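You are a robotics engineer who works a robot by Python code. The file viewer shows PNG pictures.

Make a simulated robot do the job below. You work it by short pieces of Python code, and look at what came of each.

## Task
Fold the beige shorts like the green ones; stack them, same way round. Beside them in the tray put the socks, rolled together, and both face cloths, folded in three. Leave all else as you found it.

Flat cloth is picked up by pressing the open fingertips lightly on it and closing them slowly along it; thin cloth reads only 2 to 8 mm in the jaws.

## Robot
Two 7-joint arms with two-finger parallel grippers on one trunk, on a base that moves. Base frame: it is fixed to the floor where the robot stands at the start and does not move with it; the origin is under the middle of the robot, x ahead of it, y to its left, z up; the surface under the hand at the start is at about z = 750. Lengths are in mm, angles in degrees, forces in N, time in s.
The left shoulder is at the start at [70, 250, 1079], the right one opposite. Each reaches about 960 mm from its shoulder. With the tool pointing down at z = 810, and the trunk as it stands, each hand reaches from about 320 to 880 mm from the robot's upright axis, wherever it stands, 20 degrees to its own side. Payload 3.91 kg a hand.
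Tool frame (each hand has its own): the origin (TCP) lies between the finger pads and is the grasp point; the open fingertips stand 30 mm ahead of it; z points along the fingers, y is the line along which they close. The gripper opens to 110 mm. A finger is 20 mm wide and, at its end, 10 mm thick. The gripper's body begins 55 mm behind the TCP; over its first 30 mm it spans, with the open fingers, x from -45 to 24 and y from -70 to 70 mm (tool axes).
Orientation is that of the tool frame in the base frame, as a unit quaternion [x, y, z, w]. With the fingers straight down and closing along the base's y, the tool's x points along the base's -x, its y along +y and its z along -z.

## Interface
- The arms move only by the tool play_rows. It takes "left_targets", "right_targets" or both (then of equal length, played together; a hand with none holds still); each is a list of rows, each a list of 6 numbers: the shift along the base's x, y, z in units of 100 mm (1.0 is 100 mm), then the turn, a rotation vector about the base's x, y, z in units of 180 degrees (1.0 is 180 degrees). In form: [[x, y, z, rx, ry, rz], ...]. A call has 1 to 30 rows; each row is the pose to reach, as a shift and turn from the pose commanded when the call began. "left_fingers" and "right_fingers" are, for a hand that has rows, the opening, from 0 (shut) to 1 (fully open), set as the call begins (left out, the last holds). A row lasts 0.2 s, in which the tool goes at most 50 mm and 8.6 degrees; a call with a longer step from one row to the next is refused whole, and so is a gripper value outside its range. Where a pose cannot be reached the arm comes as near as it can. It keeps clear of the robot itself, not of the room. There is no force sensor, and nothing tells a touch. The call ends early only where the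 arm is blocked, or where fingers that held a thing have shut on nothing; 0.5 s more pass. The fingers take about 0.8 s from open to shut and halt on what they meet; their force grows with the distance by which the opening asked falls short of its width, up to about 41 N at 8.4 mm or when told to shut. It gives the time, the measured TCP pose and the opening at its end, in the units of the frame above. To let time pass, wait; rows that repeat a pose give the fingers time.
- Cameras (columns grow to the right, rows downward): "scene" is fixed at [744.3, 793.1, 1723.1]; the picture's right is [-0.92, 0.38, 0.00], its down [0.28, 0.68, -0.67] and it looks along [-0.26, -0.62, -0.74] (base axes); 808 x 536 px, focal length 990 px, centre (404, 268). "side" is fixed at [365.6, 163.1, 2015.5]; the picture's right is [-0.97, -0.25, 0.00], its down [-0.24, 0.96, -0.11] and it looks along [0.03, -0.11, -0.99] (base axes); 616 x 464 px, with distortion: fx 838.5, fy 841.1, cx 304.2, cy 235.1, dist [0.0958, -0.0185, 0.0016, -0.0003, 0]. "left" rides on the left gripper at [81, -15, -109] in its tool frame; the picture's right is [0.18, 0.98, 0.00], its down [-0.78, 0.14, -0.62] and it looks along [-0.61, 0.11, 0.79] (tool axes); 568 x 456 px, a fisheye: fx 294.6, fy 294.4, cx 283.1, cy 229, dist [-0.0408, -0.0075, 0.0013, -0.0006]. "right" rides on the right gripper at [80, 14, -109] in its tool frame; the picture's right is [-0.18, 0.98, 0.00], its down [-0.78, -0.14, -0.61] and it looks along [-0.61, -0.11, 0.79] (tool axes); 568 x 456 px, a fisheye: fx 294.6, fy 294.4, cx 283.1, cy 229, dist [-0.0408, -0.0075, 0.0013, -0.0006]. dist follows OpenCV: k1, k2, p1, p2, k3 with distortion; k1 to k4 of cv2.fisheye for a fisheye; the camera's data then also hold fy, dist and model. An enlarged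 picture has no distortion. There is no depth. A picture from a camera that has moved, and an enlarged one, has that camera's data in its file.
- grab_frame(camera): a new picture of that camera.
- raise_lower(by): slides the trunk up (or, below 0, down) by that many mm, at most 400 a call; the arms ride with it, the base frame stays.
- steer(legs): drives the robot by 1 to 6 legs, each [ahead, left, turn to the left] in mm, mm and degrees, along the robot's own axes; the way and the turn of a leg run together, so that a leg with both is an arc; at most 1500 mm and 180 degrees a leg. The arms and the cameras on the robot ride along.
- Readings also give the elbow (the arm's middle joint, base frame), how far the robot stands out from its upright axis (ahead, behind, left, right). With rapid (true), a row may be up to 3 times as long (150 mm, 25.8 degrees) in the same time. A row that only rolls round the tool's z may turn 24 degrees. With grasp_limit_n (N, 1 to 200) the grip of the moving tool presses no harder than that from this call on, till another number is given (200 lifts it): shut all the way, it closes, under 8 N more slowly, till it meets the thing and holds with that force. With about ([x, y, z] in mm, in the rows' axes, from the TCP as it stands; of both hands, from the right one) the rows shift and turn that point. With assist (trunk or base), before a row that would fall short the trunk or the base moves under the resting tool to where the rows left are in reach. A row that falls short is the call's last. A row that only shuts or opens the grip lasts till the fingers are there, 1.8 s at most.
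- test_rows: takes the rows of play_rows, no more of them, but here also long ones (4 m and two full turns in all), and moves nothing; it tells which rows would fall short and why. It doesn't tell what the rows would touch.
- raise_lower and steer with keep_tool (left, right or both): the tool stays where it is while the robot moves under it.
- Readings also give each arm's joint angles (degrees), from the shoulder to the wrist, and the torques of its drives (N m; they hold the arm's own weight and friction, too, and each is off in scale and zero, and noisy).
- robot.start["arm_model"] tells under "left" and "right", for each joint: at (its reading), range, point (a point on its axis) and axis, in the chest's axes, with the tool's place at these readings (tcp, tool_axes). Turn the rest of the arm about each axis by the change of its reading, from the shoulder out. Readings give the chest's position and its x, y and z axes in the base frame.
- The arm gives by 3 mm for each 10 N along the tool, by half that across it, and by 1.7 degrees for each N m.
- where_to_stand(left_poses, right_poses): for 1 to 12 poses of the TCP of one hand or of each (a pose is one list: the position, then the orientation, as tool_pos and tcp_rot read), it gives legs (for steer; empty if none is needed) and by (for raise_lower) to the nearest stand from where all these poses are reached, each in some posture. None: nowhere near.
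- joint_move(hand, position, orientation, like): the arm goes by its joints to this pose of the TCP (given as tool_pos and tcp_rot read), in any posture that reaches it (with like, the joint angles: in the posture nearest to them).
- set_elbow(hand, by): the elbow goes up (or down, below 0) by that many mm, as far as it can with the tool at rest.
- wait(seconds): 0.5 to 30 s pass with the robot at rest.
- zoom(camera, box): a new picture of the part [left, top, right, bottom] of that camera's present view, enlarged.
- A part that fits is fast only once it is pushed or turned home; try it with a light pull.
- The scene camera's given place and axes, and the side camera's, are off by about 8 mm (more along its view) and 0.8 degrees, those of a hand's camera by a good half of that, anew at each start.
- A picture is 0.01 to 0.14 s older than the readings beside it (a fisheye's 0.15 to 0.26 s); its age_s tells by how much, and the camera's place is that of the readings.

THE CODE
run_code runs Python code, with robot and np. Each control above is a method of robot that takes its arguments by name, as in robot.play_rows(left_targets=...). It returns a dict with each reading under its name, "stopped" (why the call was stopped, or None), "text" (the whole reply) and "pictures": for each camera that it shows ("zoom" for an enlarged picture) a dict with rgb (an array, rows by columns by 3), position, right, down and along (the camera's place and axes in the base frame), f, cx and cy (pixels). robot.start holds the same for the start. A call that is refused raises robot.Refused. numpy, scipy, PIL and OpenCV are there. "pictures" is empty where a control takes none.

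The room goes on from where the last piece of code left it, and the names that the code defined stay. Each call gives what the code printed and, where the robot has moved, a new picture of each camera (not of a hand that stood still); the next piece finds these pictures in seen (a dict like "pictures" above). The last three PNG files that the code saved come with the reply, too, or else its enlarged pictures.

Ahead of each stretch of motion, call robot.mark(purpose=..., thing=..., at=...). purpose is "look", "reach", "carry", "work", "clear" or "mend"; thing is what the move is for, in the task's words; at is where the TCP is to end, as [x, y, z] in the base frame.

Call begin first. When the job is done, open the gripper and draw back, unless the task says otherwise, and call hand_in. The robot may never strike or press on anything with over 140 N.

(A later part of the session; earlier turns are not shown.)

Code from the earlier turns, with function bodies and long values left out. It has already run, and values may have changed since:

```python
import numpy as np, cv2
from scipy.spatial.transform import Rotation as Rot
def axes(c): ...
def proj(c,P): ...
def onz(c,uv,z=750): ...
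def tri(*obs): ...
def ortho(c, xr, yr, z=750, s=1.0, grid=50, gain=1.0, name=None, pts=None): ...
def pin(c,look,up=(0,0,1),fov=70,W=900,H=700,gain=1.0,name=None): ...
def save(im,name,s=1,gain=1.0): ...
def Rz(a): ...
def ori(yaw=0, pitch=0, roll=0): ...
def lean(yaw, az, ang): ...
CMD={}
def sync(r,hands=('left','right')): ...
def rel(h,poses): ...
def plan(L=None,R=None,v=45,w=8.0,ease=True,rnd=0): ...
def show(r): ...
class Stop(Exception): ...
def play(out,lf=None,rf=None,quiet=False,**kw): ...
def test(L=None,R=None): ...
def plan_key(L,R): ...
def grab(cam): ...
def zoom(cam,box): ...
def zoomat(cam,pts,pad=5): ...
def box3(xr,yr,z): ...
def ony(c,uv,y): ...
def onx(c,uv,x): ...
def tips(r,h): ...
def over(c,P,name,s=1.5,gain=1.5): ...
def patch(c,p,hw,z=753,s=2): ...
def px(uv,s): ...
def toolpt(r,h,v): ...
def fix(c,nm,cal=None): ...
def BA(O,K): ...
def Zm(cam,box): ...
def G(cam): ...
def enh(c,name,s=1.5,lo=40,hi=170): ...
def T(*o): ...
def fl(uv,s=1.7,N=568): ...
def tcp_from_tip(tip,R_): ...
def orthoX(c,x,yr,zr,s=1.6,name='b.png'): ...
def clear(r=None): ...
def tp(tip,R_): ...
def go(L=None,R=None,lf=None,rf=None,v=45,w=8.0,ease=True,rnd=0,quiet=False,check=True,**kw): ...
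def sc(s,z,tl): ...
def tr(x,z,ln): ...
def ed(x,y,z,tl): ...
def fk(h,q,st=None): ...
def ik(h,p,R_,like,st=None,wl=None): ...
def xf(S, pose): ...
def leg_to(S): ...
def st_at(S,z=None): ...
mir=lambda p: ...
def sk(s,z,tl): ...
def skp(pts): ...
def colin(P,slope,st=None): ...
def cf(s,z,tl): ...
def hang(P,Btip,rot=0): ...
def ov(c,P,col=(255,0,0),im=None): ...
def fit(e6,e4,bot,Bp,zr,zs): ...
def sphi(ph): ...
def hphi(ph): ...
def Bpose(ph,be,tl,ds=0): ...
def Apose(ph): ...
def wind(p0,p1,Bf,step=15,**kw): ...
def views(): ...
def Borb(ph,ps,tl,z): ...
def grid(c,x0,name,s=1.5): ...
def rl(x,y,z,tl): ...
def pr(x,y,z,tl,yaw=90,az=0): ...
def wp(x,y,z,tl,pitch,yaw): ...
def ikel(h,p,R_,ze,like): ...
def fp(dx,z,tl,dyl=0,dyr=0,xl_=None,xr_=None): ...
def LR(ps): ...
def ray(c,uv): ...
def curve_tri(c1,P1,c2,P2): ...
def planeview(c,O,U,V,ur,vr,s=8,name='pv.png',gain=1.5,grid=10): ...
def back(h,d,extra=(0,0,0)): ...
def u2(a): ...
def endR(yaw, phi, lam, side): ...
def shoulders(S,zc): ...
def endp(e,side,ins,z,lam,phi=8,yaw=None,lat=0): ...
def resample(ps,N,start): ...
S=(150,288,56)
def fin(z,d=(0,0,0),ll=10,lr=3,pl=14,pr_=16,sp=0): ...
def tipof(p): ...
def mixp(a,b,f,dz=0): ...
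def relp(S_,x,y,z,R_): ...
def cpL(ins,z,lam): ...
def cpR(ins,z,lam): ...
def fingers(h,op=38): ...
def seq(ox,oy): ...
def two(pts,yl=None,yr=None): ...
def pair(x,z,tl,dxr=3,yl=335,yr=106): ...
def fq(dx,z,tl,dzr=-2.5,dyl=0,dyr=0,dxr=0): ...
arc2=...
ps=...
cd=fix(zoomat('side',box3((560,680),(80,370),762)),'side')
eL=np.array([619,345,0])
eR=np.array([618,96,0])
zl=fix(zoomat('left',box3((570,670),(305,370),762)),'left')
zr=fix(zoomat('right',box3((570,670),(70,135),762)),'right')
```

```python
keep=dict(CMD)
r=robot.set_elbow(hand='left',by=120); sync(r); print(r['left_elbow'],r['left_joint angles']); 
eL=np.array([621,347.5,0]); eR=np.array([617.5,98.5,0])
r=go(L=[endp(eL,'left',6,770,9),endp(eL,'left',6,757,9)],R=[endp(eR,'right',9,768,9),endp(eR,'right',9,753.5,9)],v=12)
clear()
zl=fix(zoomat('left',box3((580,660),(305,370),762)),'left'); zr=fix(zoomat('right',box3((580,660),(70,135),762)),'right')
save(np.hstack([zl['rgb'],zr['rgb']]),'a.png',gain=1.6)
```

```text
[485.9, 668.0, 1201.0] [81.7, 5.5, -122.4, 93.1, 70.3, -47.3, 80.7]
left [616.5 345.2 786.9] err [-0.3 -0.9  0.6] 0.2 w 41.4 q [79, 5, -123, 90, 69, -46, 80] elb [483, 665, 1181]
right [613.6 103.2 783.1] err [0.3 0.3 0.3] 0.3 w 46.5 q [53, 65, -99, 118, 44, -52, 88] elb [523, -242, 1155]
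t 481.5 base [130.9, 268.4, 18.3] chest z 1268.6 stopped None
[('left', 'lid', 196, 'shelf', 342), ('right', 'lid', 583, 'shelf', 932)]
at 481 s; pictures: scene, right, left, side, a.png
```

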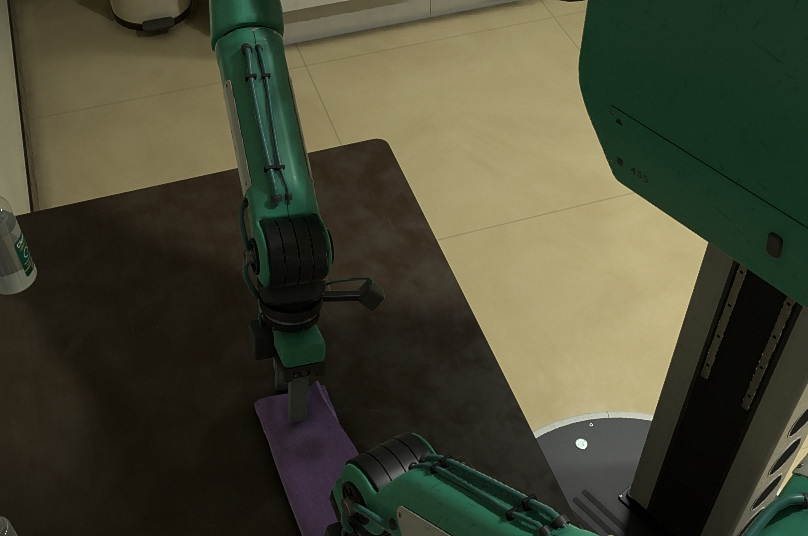

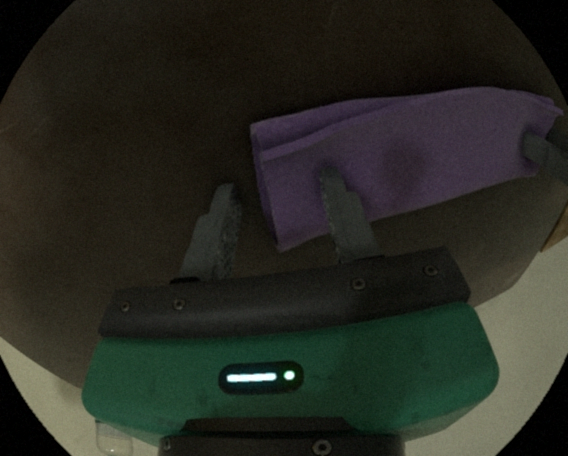

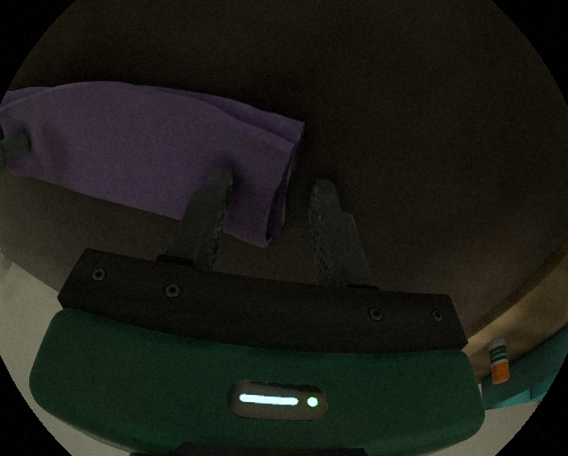

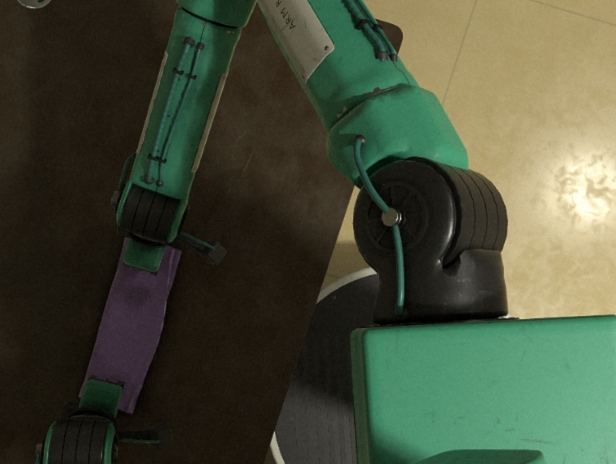

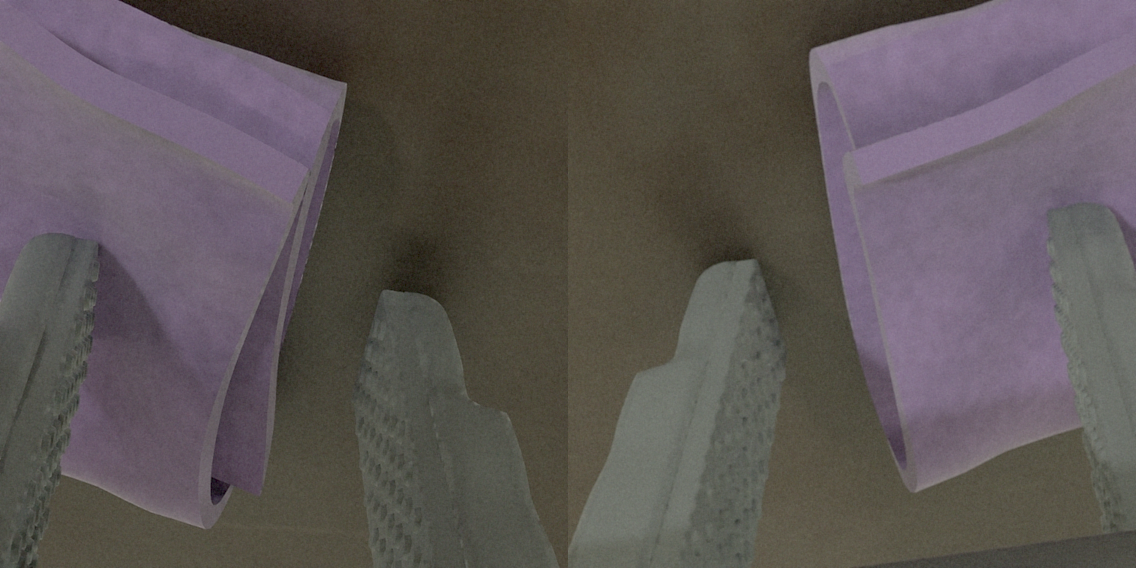

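```python
fr=[0.08,0.3,0.55,0.8,1.0,1.0]
Ls=[endp(eL,'left',6+15.5*f,756,9+10*f) for f in fr]; Rs=[endp(eR,'right',9+17.5*f,752.3,9+10*f) for f in [0.07,0.27,0.5,0.72,0.92,1.0]]
r=play({'left':Ls,'right':Rs},lf=0,rf=0,grasp_limit_n=35)
zl=fix(zoomat('left',box3((585,650),(305,360),762)),'left'); zr=fix(zoomat('right',box3((585,650),(85,140),762)),'right')
save(np.hstack([zl['rgb'],zr['rgb']]),'a.png',gain=1.7)
```

```text
left [617.3 336.1 786.1] err [0.5 0.4 2. ] 0.2 w 6.3 q [77, 9, -121, 90, 72, -37, 74] elb [471, 686, 1167]
right [613.7 114.9 782.1] err [ 0.4 -0.4  1.7] 0.3 w 5.6 q [52, 67, -100, 117, 45, -39, 86] elb [515, -252, 1160]
t 483.4 base [130.9, 268.4, 18.3] chest z 1267.8 stopped None
at 483 s; pictures: scene, right, left, side, a.png
```

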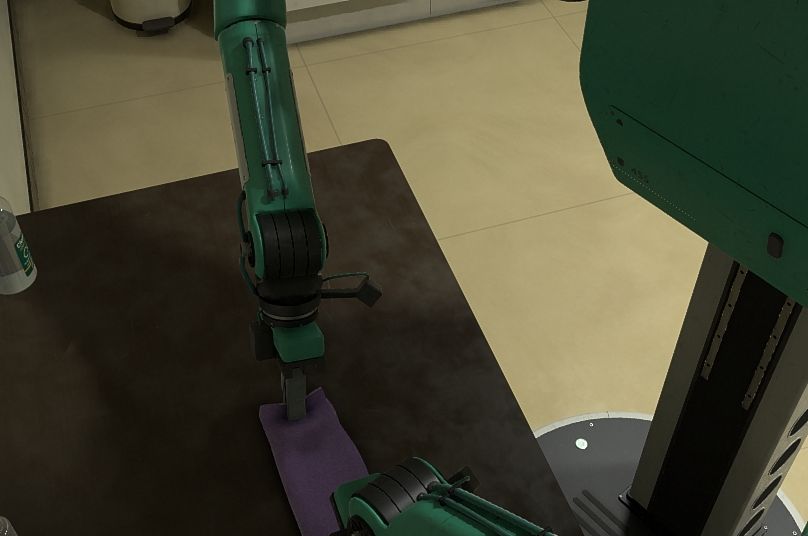

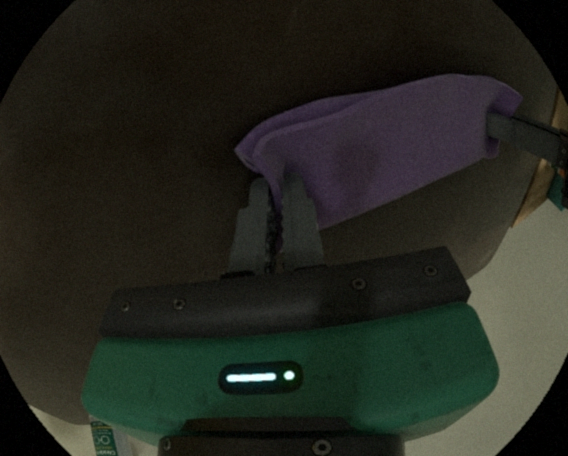

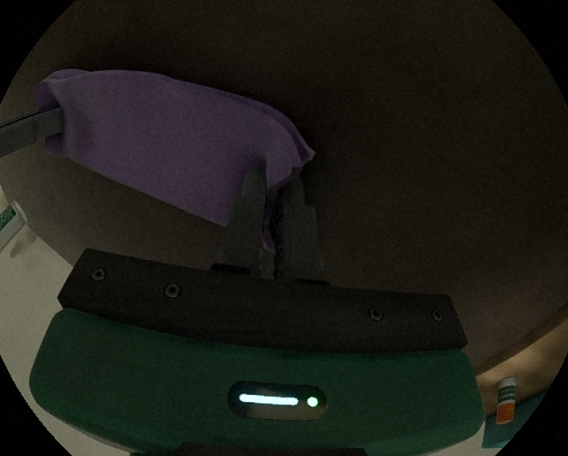

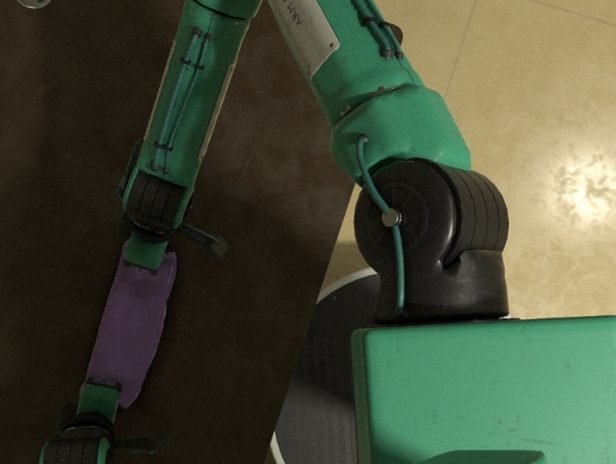

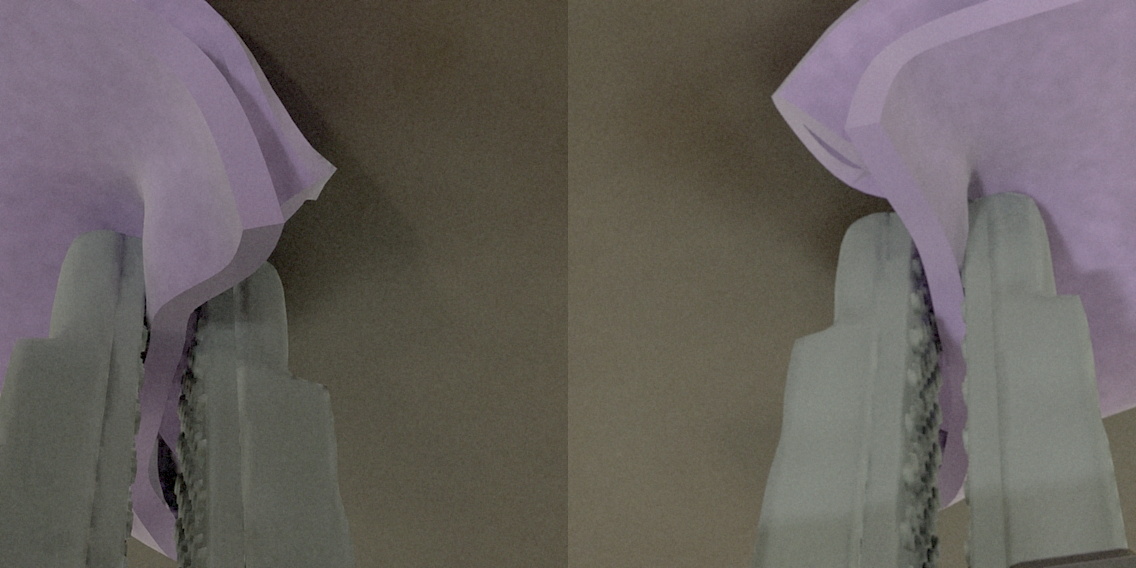

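```python
from scipy.spatial.transform import Slerp
def rigid(a0,b0,a1,b1,f,dz=0):
    A0,B0,A1,B1=map(tipof,(a0,b0,a1,b1))
    c=(A0+B0)/2*(1-f)+(A1+B1)/2*f+[0,0,dz]; v0=B0-A0; v1=B1-A1
    an=np.arctan2(v0[1],v0[0])*(1-f)+np.arctan2(v1[1],v1[0])*f; l=np.linalg.norm(v0[:2])*(1-f)+np.linalg.norm(v1[:2])*f
    v=np.array([np.cos(an),np.sin(an),0])*l/2
    return tp(c-v,Slerp([0,1],Rot.concatenate([a0[1],a1[1]]))([f])[0]),tp(c+v,Slerp([0,1],Rot.concatenate([b0[1],b1[1]]))([f])[0])
cL,cR=[xf(S,p) for p in fin(935,-175*u2(56),12,6,12,13)]
print(cL[0],cR[0])
a0,b0=CMD['left'],CMD['right']
ps=[rigid(a0,b0,cL,cR,f,dz) for f,dz in [(0.01,25),(0.15,55),(0.45,45),(0.75,20),(1,0)]]
robot.mark(purpose='carry',thing='purple face cloth',at=[550,655,964])
r=go(**LR(ps),v=[14,24,28,28,28],w=6,rnd=1)
clear()
if r['left_gripper_width']>4.5 and r['right_gripper_width']>4 and r['left_elbow'][2]>1220:
    r=robot.steer(legs=[leg_to((152,288,55.5))]); sync(r); show(r); clear()
```

```text
[668.60845955 315.54039883 963.70318186] [822.93938286 177.35191852 964.07097091]
left [669.  315.  962.7] err [ 0.4 -0.5 -1. ] 0.3 w 5.7 q [91, 2, -109, 95, 71, -69, 131] elb [501, 644, 1269]
right [823.7 177.4 963.4] err [ 0.8  0.  -0.7] 0.4 w 5.3 q [80, 54, -94, 95, 86, -65, 11] elb [605, -171, 1224]
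t 486.6 base [130.9, 268.4, 18.3] chest z 1268.9 stopped None
[('left', 'lid', 279, 'shelf', 366), ('right', 'lid', 632, 'shelf', 932)]
left [547.4 654.2 962.8] err [0. 0. 0.] 0.0 w 5.6 q [91, 2, -109, 95, 71, -69, 131] elb [214, 811, 1269]
right [753.5 640.  963.7] err [0. 0. 0.] 0.0 w 5.3 q [80, 54, -93, 95, 86, -65, 11] elb [794, 231, 1224]
t 489.3 base [147.7, 284.5, 55.8] chest z 1268.8 stopped None
[('left', 'lid', 195, 'shelf', 169), ('right', 'lid', 429, 'shelf', 569)]
at 489 s; pictures: scene, right, left, side
```

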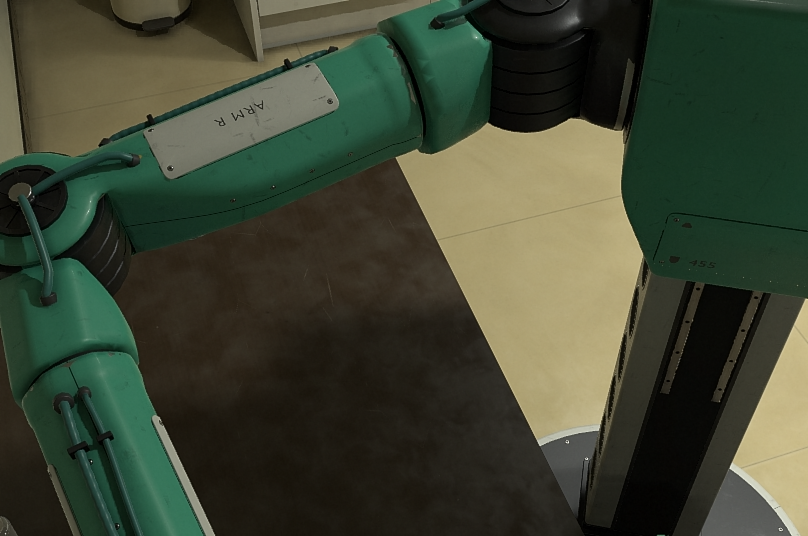

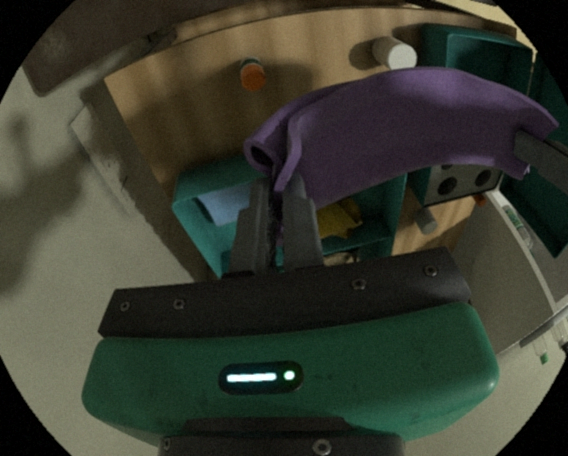

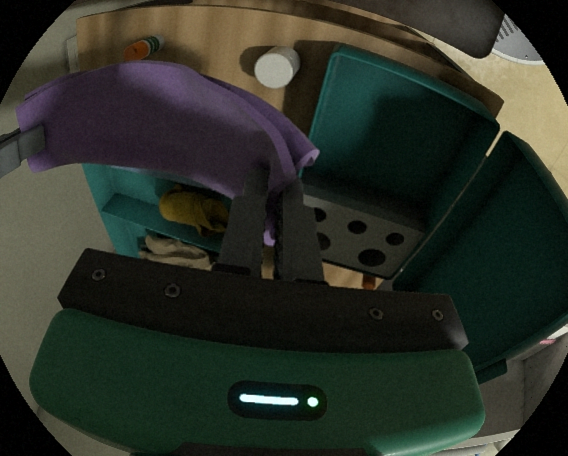

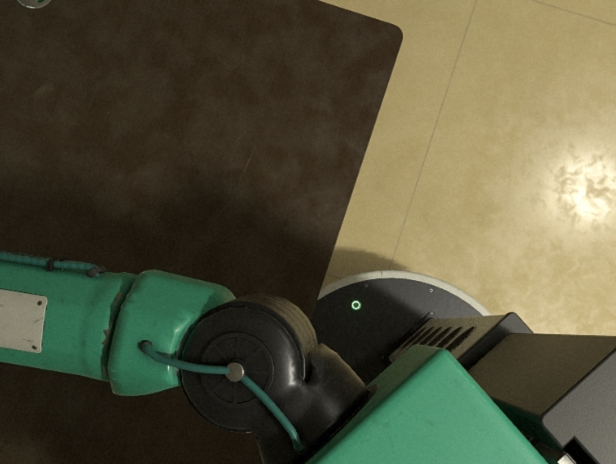

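```python
d=(-2.5,-1,0)
t=test(L=[fin(880,d)[0],fin(790,d)[0]],R=[fin(880,d)[1],fin(790,d)[1]])
robot.mark(purpose='carry',thing='purple face cloth',at=[643,797,821])
r=go(**LR([fin(925,-70*u2(56)),fin(900,np.array(d)-10*u2(56)),fin(865,d)]),v=[28,24,16],w=5,rnd=1)
clear()
cl=G('left'); cr=G('right')
ortho(cl,(580,920),(710,900),z=811,s=2.8,grid=25,name='o2.png',gain=1.7); ortho(cr,(580,920),(710,900),z=811,s=2.8,grid=25,name='o3.png',gain=1.7)
print(cl['position'],cr['position'])
```

```text
every row is in reach
left [643.  797.4 894.2] err [0.  0.3 0.5] 0.2 w 5.6 q [81, -6, -109, 55, 76, -62, 101] elb [255, 771, 1203]
right [846.4 782.1 893.5] err [-0.5  0.3 -0.3] 0.3 w 5.3 q [74, 30, -89, 49, 90, -61, -12] elb [741, 383, 1172]
t 492.4 base [147.7, 284.5, 55.8] chest z 1269.1 stopped None
[('left', 'lid', 161, 'shelf', 209), ('right', 'lid', 442, 'shelf', 562)]
[631.13021033 699.59706871 977.05037473] [826.54871671 674.30089915 977.2819824 ]
at 492 s; pictures: scene, right, left, side, o2.png, o3.png
```

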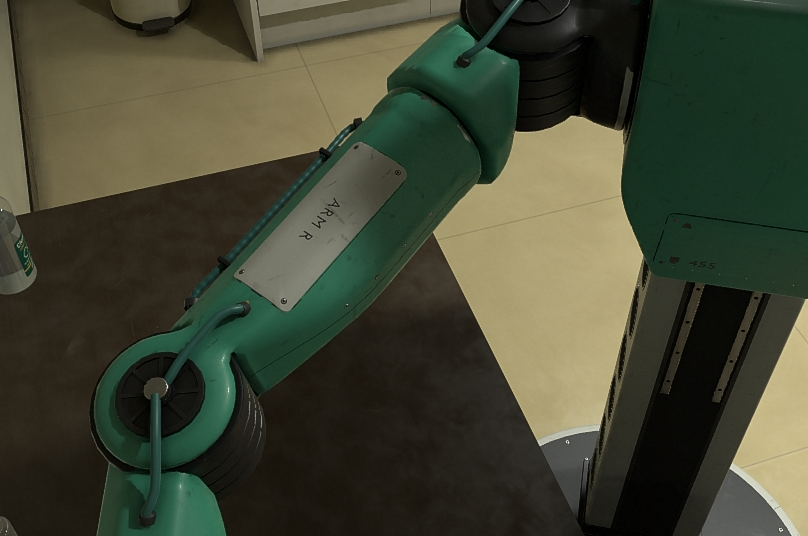

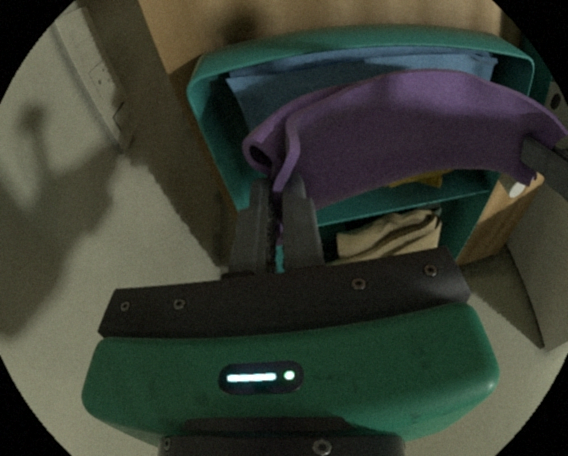

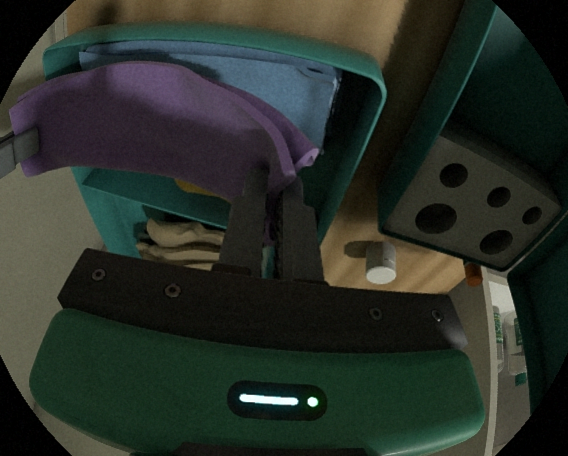

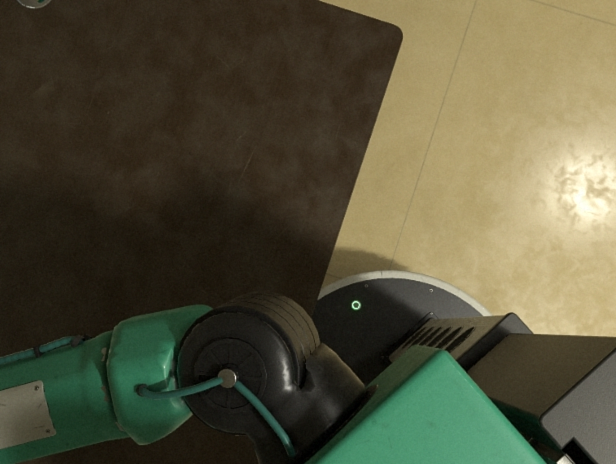

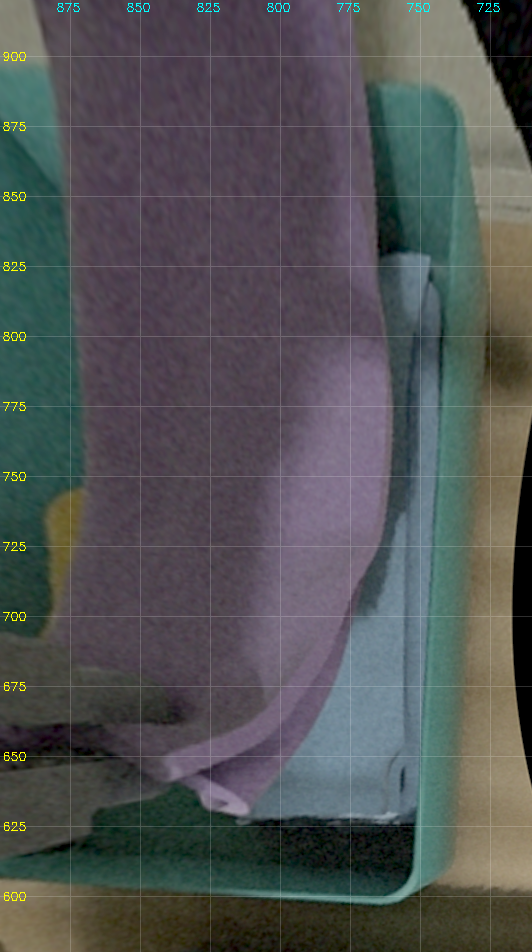

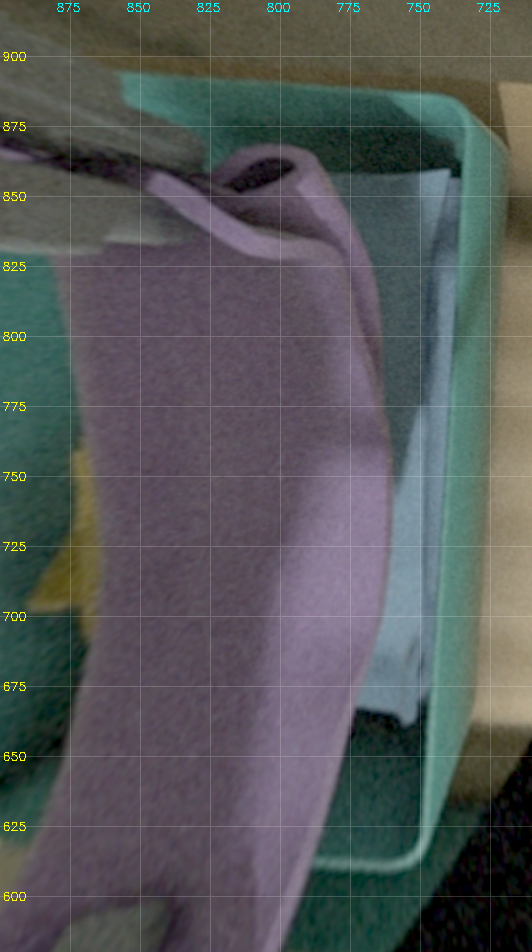

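```python
d=(-3,-3,0)
r=go(**LR([fin(830,d),fin(805,d,sp=1),fin(789,d,sp=2.5)]),v=14,w=4)
clear()
zl=fix(zoomat('left',box3((605,740),(745,860),785)),'left'); save(zl,'zl.png',gain=1.8,s=1.3)
zr=fix(zoomat('right',box3((760,895),(735,850),785)),'right'); save(zr,'zr.png',gain=1.8,s=1.3)
```

```text
left [640.  795.8 818.2] err [0.  0.5 0.5] 0.2 w 5.6 q [74, -9, -112, 47, 74, -56, 99] elb [263, 748, 1156]
right [849.7 780.2 817.5] err [ 0.8  0.5 -0.3] 0.3 w 5.3 q [69, 25, -89, 38, 92, -56, -19] elb [715, 405, 1133]
t 494.2 base [147.7, 284.5, 55.8] chest z 1268.2 stopped None
[('left', 'lid', 106, 'shelf', 231), ('right', 'lid', 410, 'shelf', 566)]
at 494 s; pictures: scene, right, left, side, zl.png, zr.png
```

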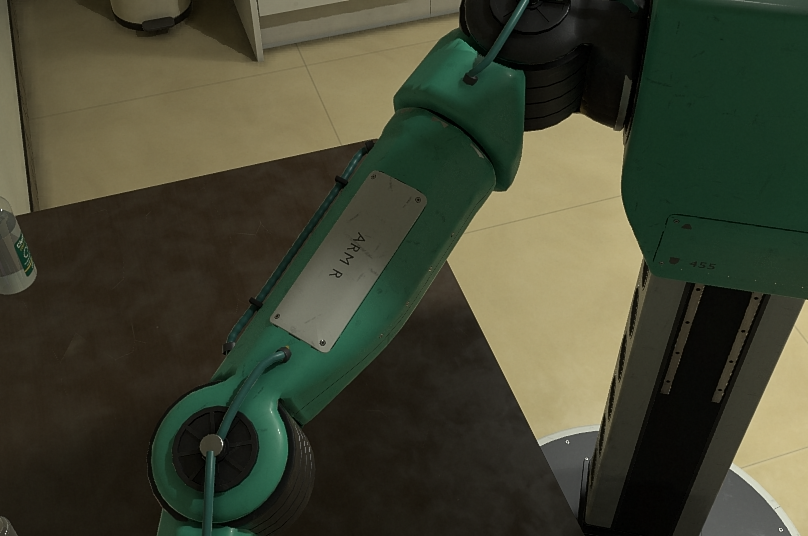

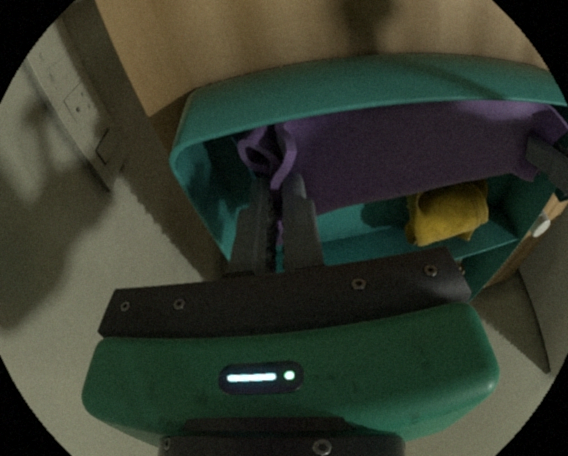

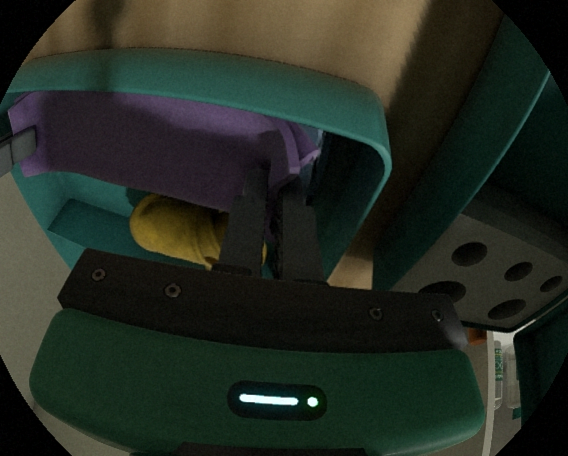

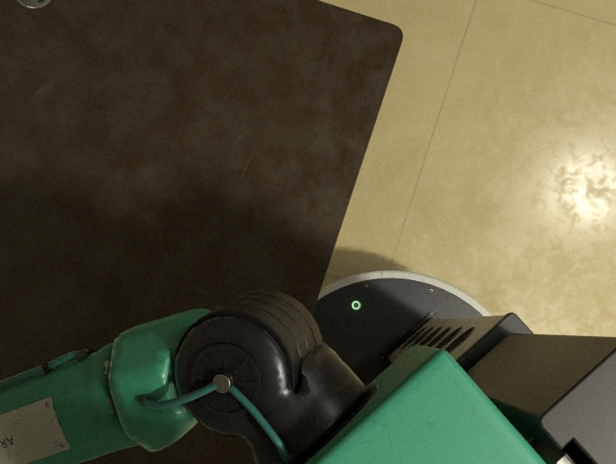

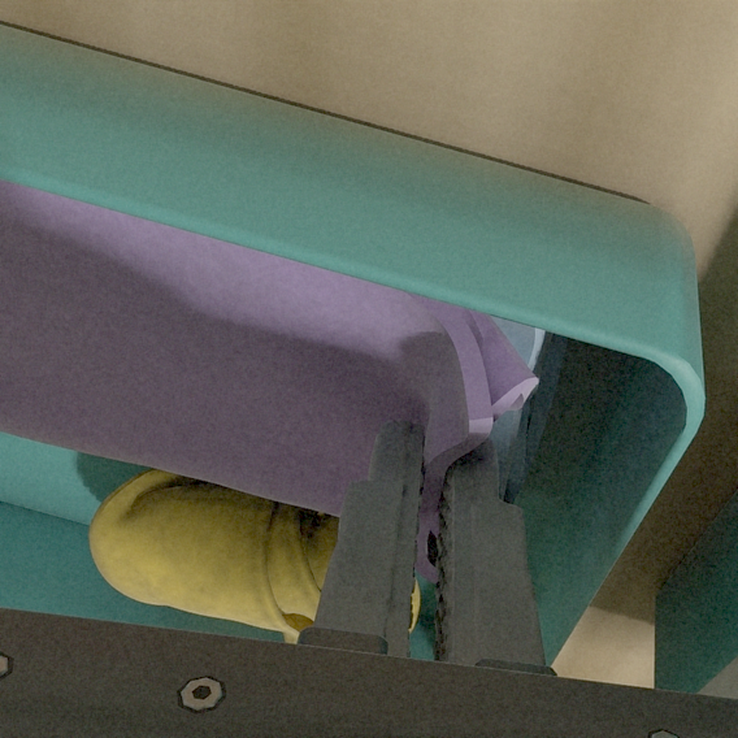

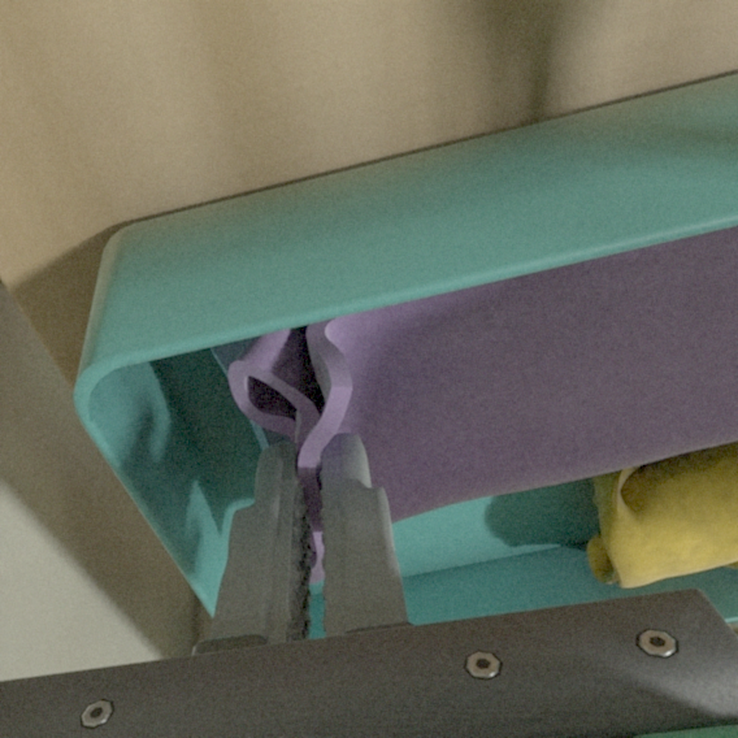

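```python
robot.mark(purpose='clear',thing='purple face cloth',at=[642,795,915])
zs_=[789,790,792,796,804,816,836,862,886]
ps=[fin(z,d,sp=2.5,ll=10-min(4,(z-789)/5)) for z in zs_]
r=play({'left':[p[0] for p in ps],'right':[p[1] for p in ps]},lf=0.34,rf=0.32,grasp_limit_n=200)
clear()
cl=G('left'); cr=G('right')
zl=fix(zoomat('left',box3((605,760),(745,860),785)),'left'); save(zl,'zl.png',gain=1.8,s=1.3)
zr=fix(zoomat('right',box3((740,895),(735,850),785)),'right'); save(zr,'zr.png',gain=1.8,s=1.3)
save(np.hstack([ortho(cl,(590,910),(720,950),z=790,s=2.6,grid=25,gain=1.7),ortho(cr,(590,910),(720,950),z=790,s=2.6,grid=25,gain=1.7)]),'o2.png')
```

```text
left [641.7 795.2 915. ] err [-0.3  0.1  0.1] 0.2 w 37.7 q [84, -8, -109, 54, 80, -67, 99] elb [264, 766, 1219]
right [848.8 780.3 914.2] err [-0.1  0.6 -0.6] 0.4 w 35.3 q [77, 31, -91, 51, 92, -62, -11] elb [748, 378, 1187]
t 497.3 base [147.7, 284.5, 55.8] chest z 1268.6 stopped None
[('left', 'lid', 182, 'shelf', 214), ('right', 'lid', 450, 'shelf', 565)]
at 497 s; pictures: scene, right, left, side, zl.png, zr.png, o2.png
```

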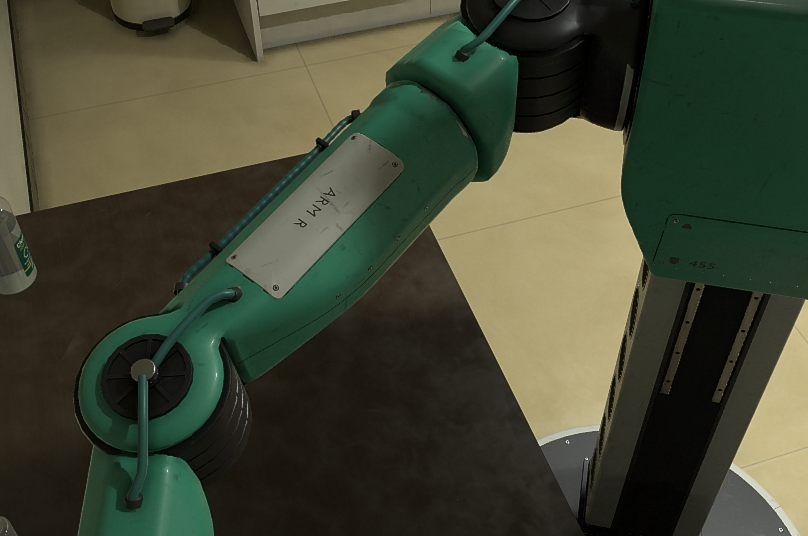

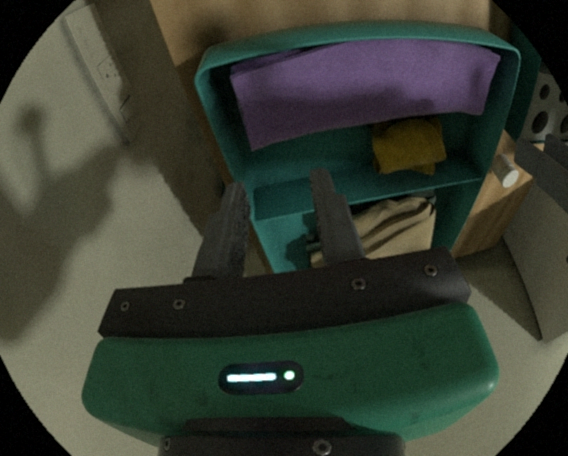

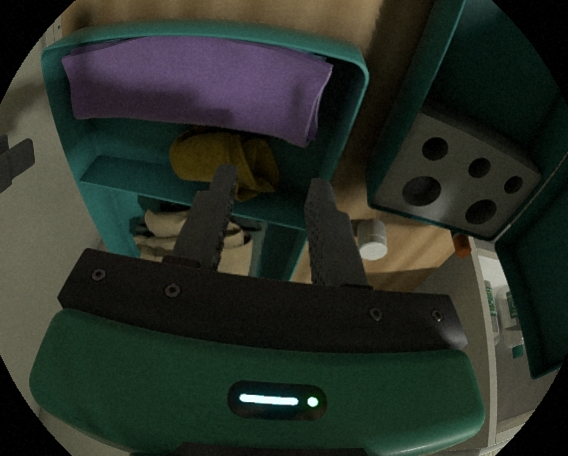

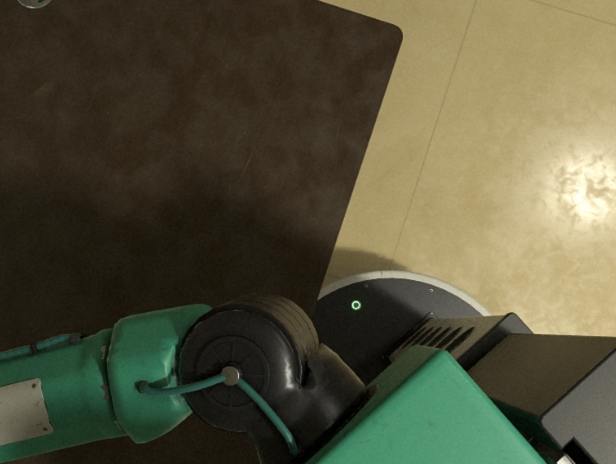

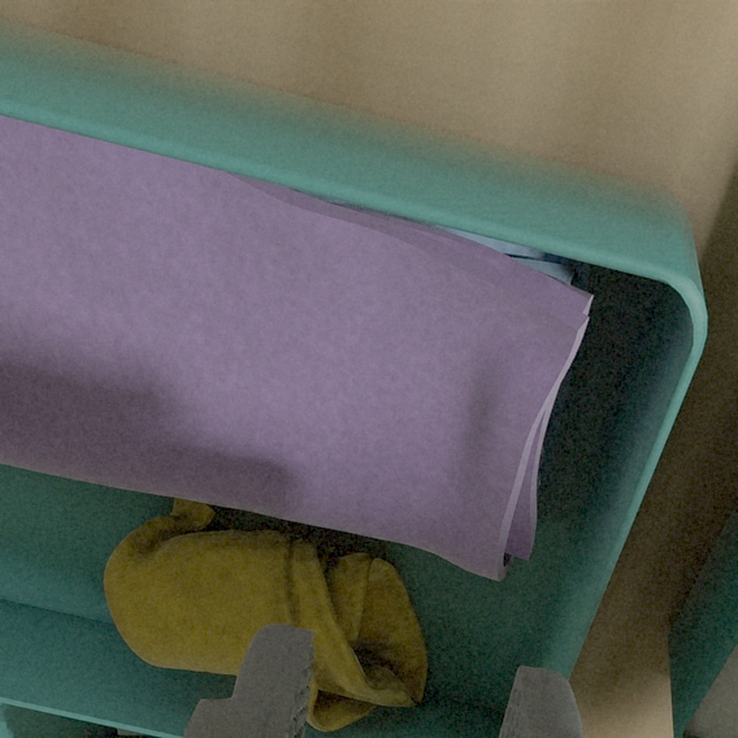

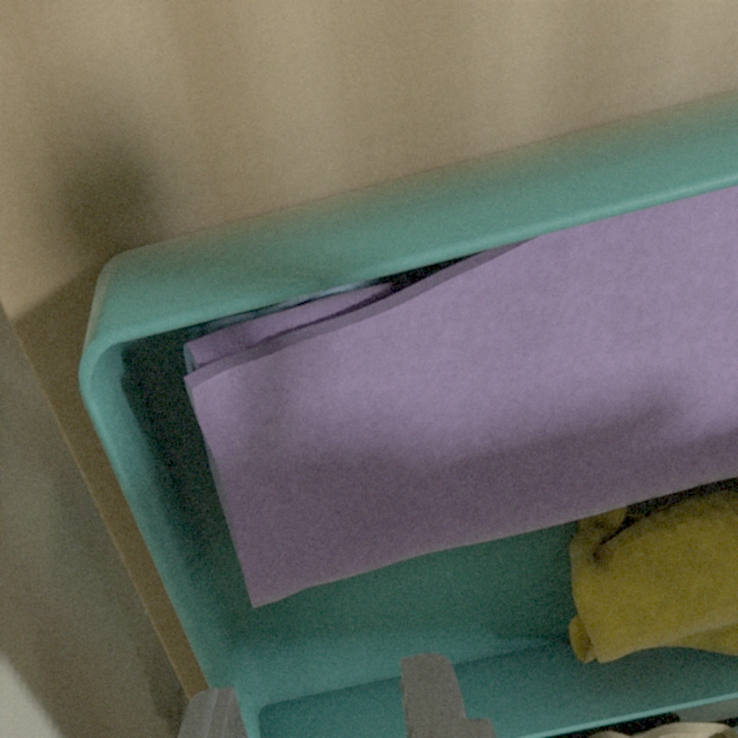

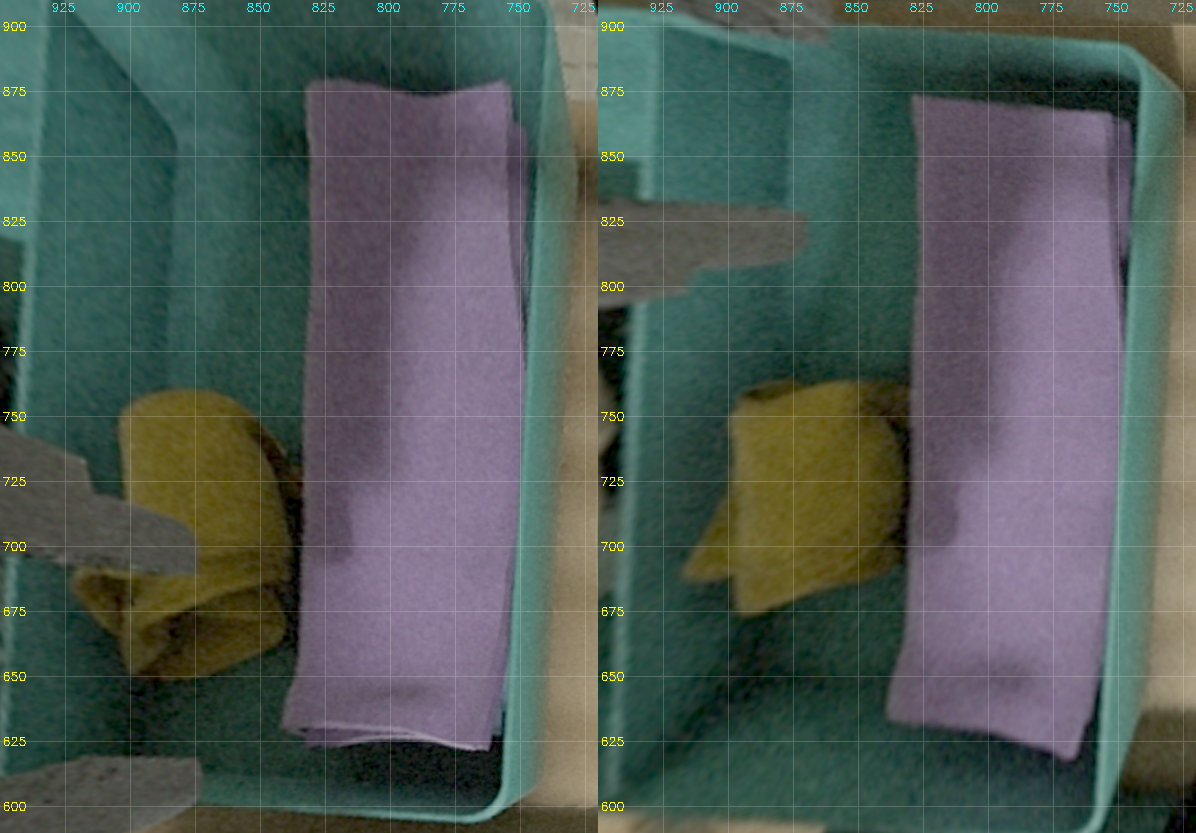

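```python
robot.mark(purpose='clear',thing='tray',at=[590,690,1060])
r=go(L=[((590,690,1060),ori(72,36))],R=[((770,610,1060),ori(80,36))],lf=1,rf=1,v=40,w=7)
clear()
cl=G('left'); cr=G('right')
zl=fix(zoomat('left',box3((600,910),(740,1180),790)),'left'); save(zl,'zl.png',gain=1.7,s=1.7)
zr=fix(zoomat('right',box3((600,910),(740,1180),790)),'right'); save(zr,'zr.png',gain=1.7,s=1.7)
```

```text
left [ 589.3  689.8 1060.5] err [-0.7 -0.2  0.5] 0.1 w 110.0 q [104, -7, -112, 89, 70, -81, 117] elb [258, 763, 1356]
right [ 769.4  609.9 1060.9] err [-0.6 -0.1  0.9] 0.1 w 109.6 q [83, 69, -89, 113, 70, -52, 26] elb [791, 131, 1249]
t 499.3 base [147.7, 284.5, 55.8] chest z 1269.0 stopped None
[('left', 'lid', 281, 'shelf', 230), ('right', 'lid', 455, 'shelf', 625)]
at 499 s; pictures: scene, right, left, side, zl.png, zr.png
```

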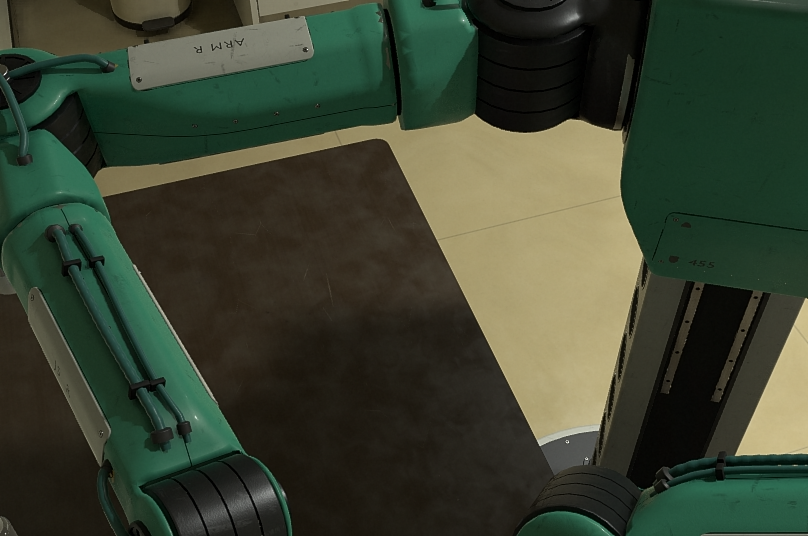

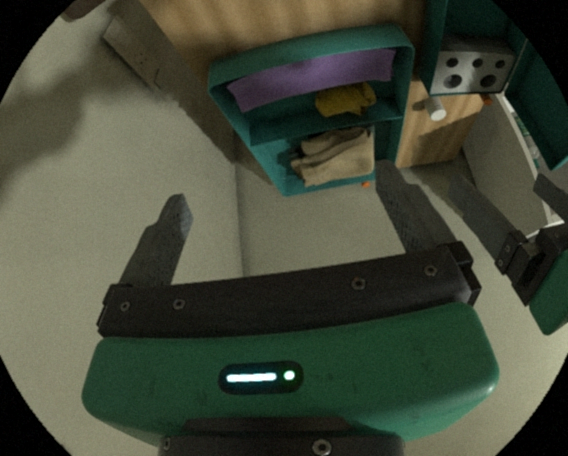

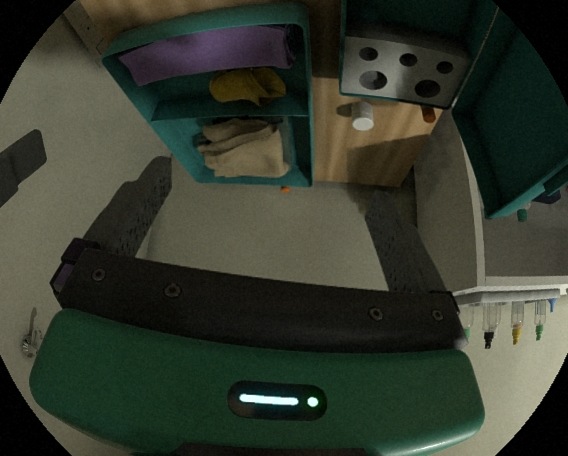

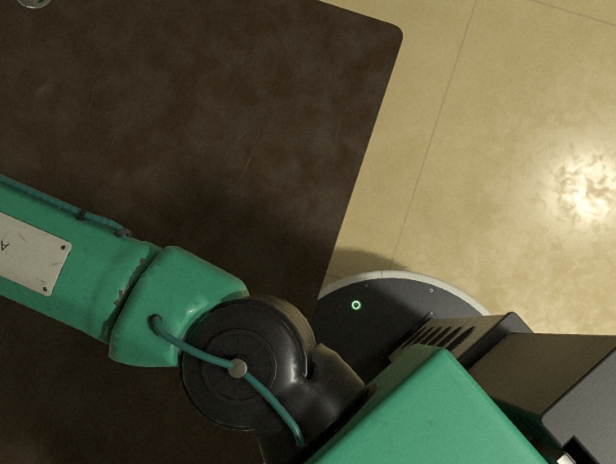

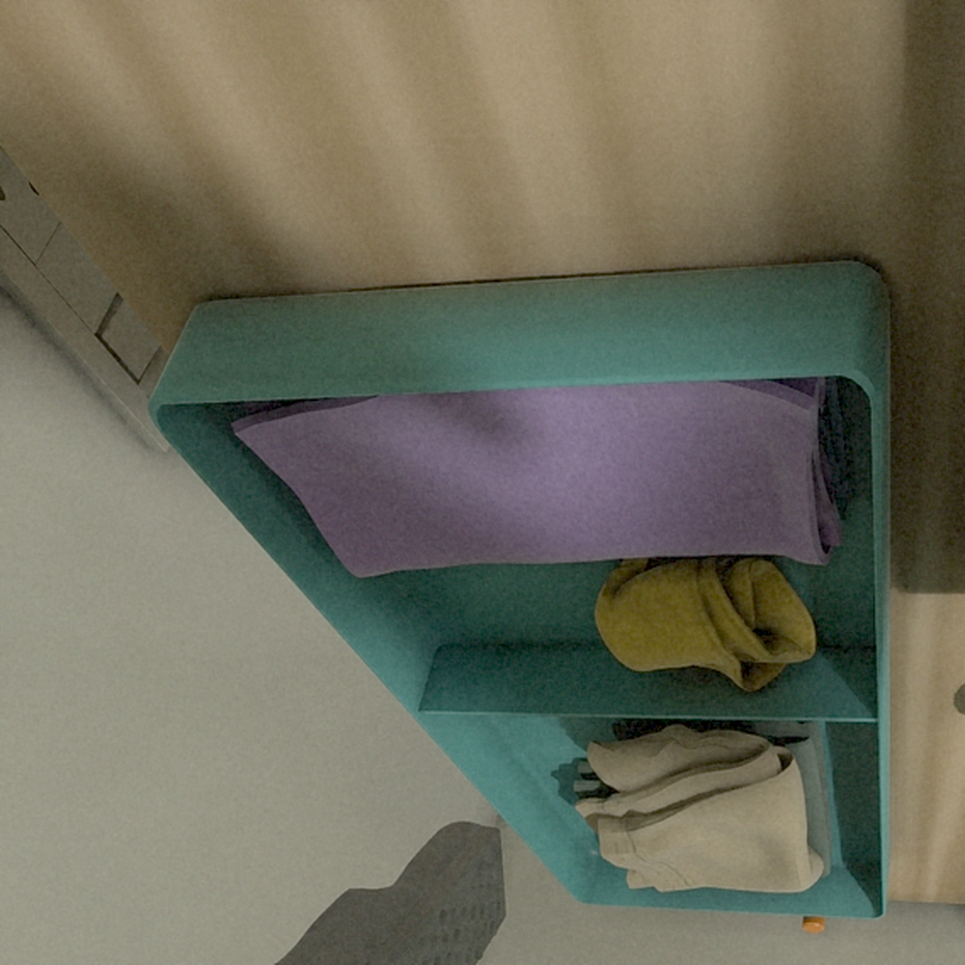

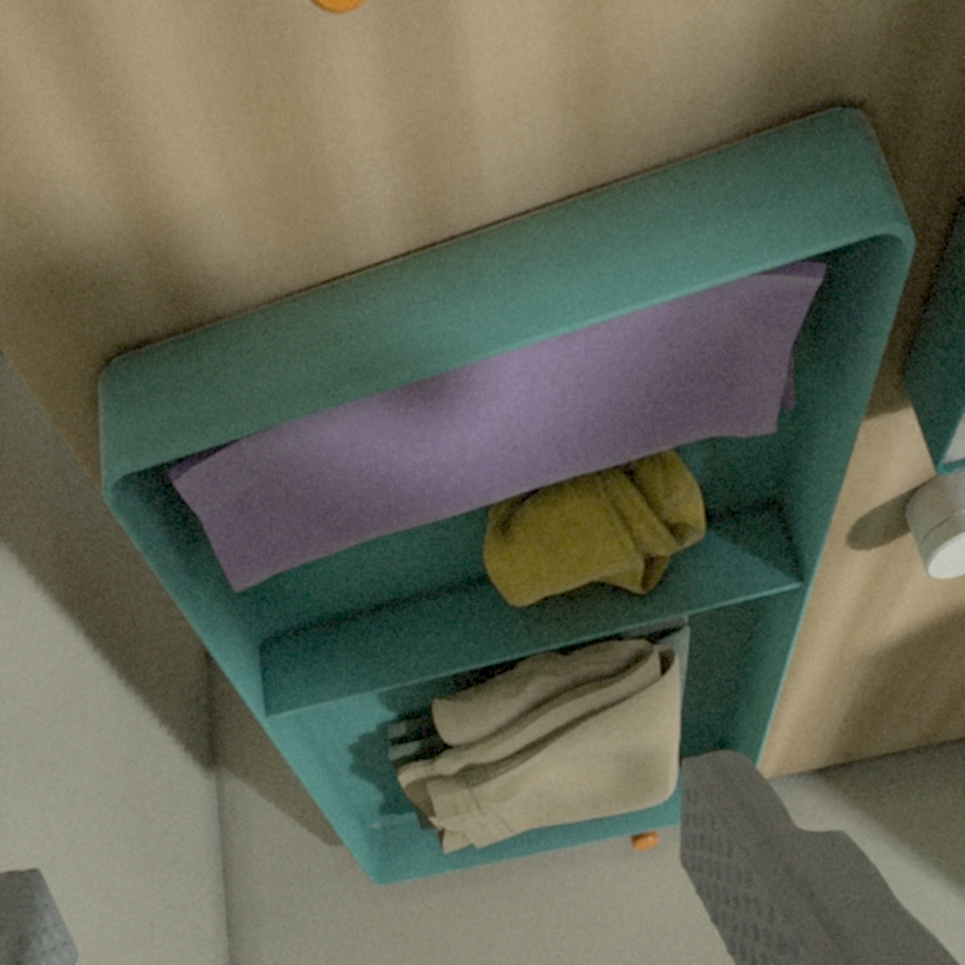

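```python
z1=fix(zoomat('left',box3((620,860),(930,1130),810)),'left'); save(z1,'zl.png',gain=1.7,s=1.5)
z2=fix(zoomat('left',box3((640,780),(840,935),780)),'left'); save(z2,'zr.png',gain=1.8,s=1.3)
save(np.hstack([G('left')['rgb'],G('right')['rgb']]),'a.png',gain=1.5,s=1.3)
```

```text
at 499 s; pictures: zl.png, zr.png, a.png
```

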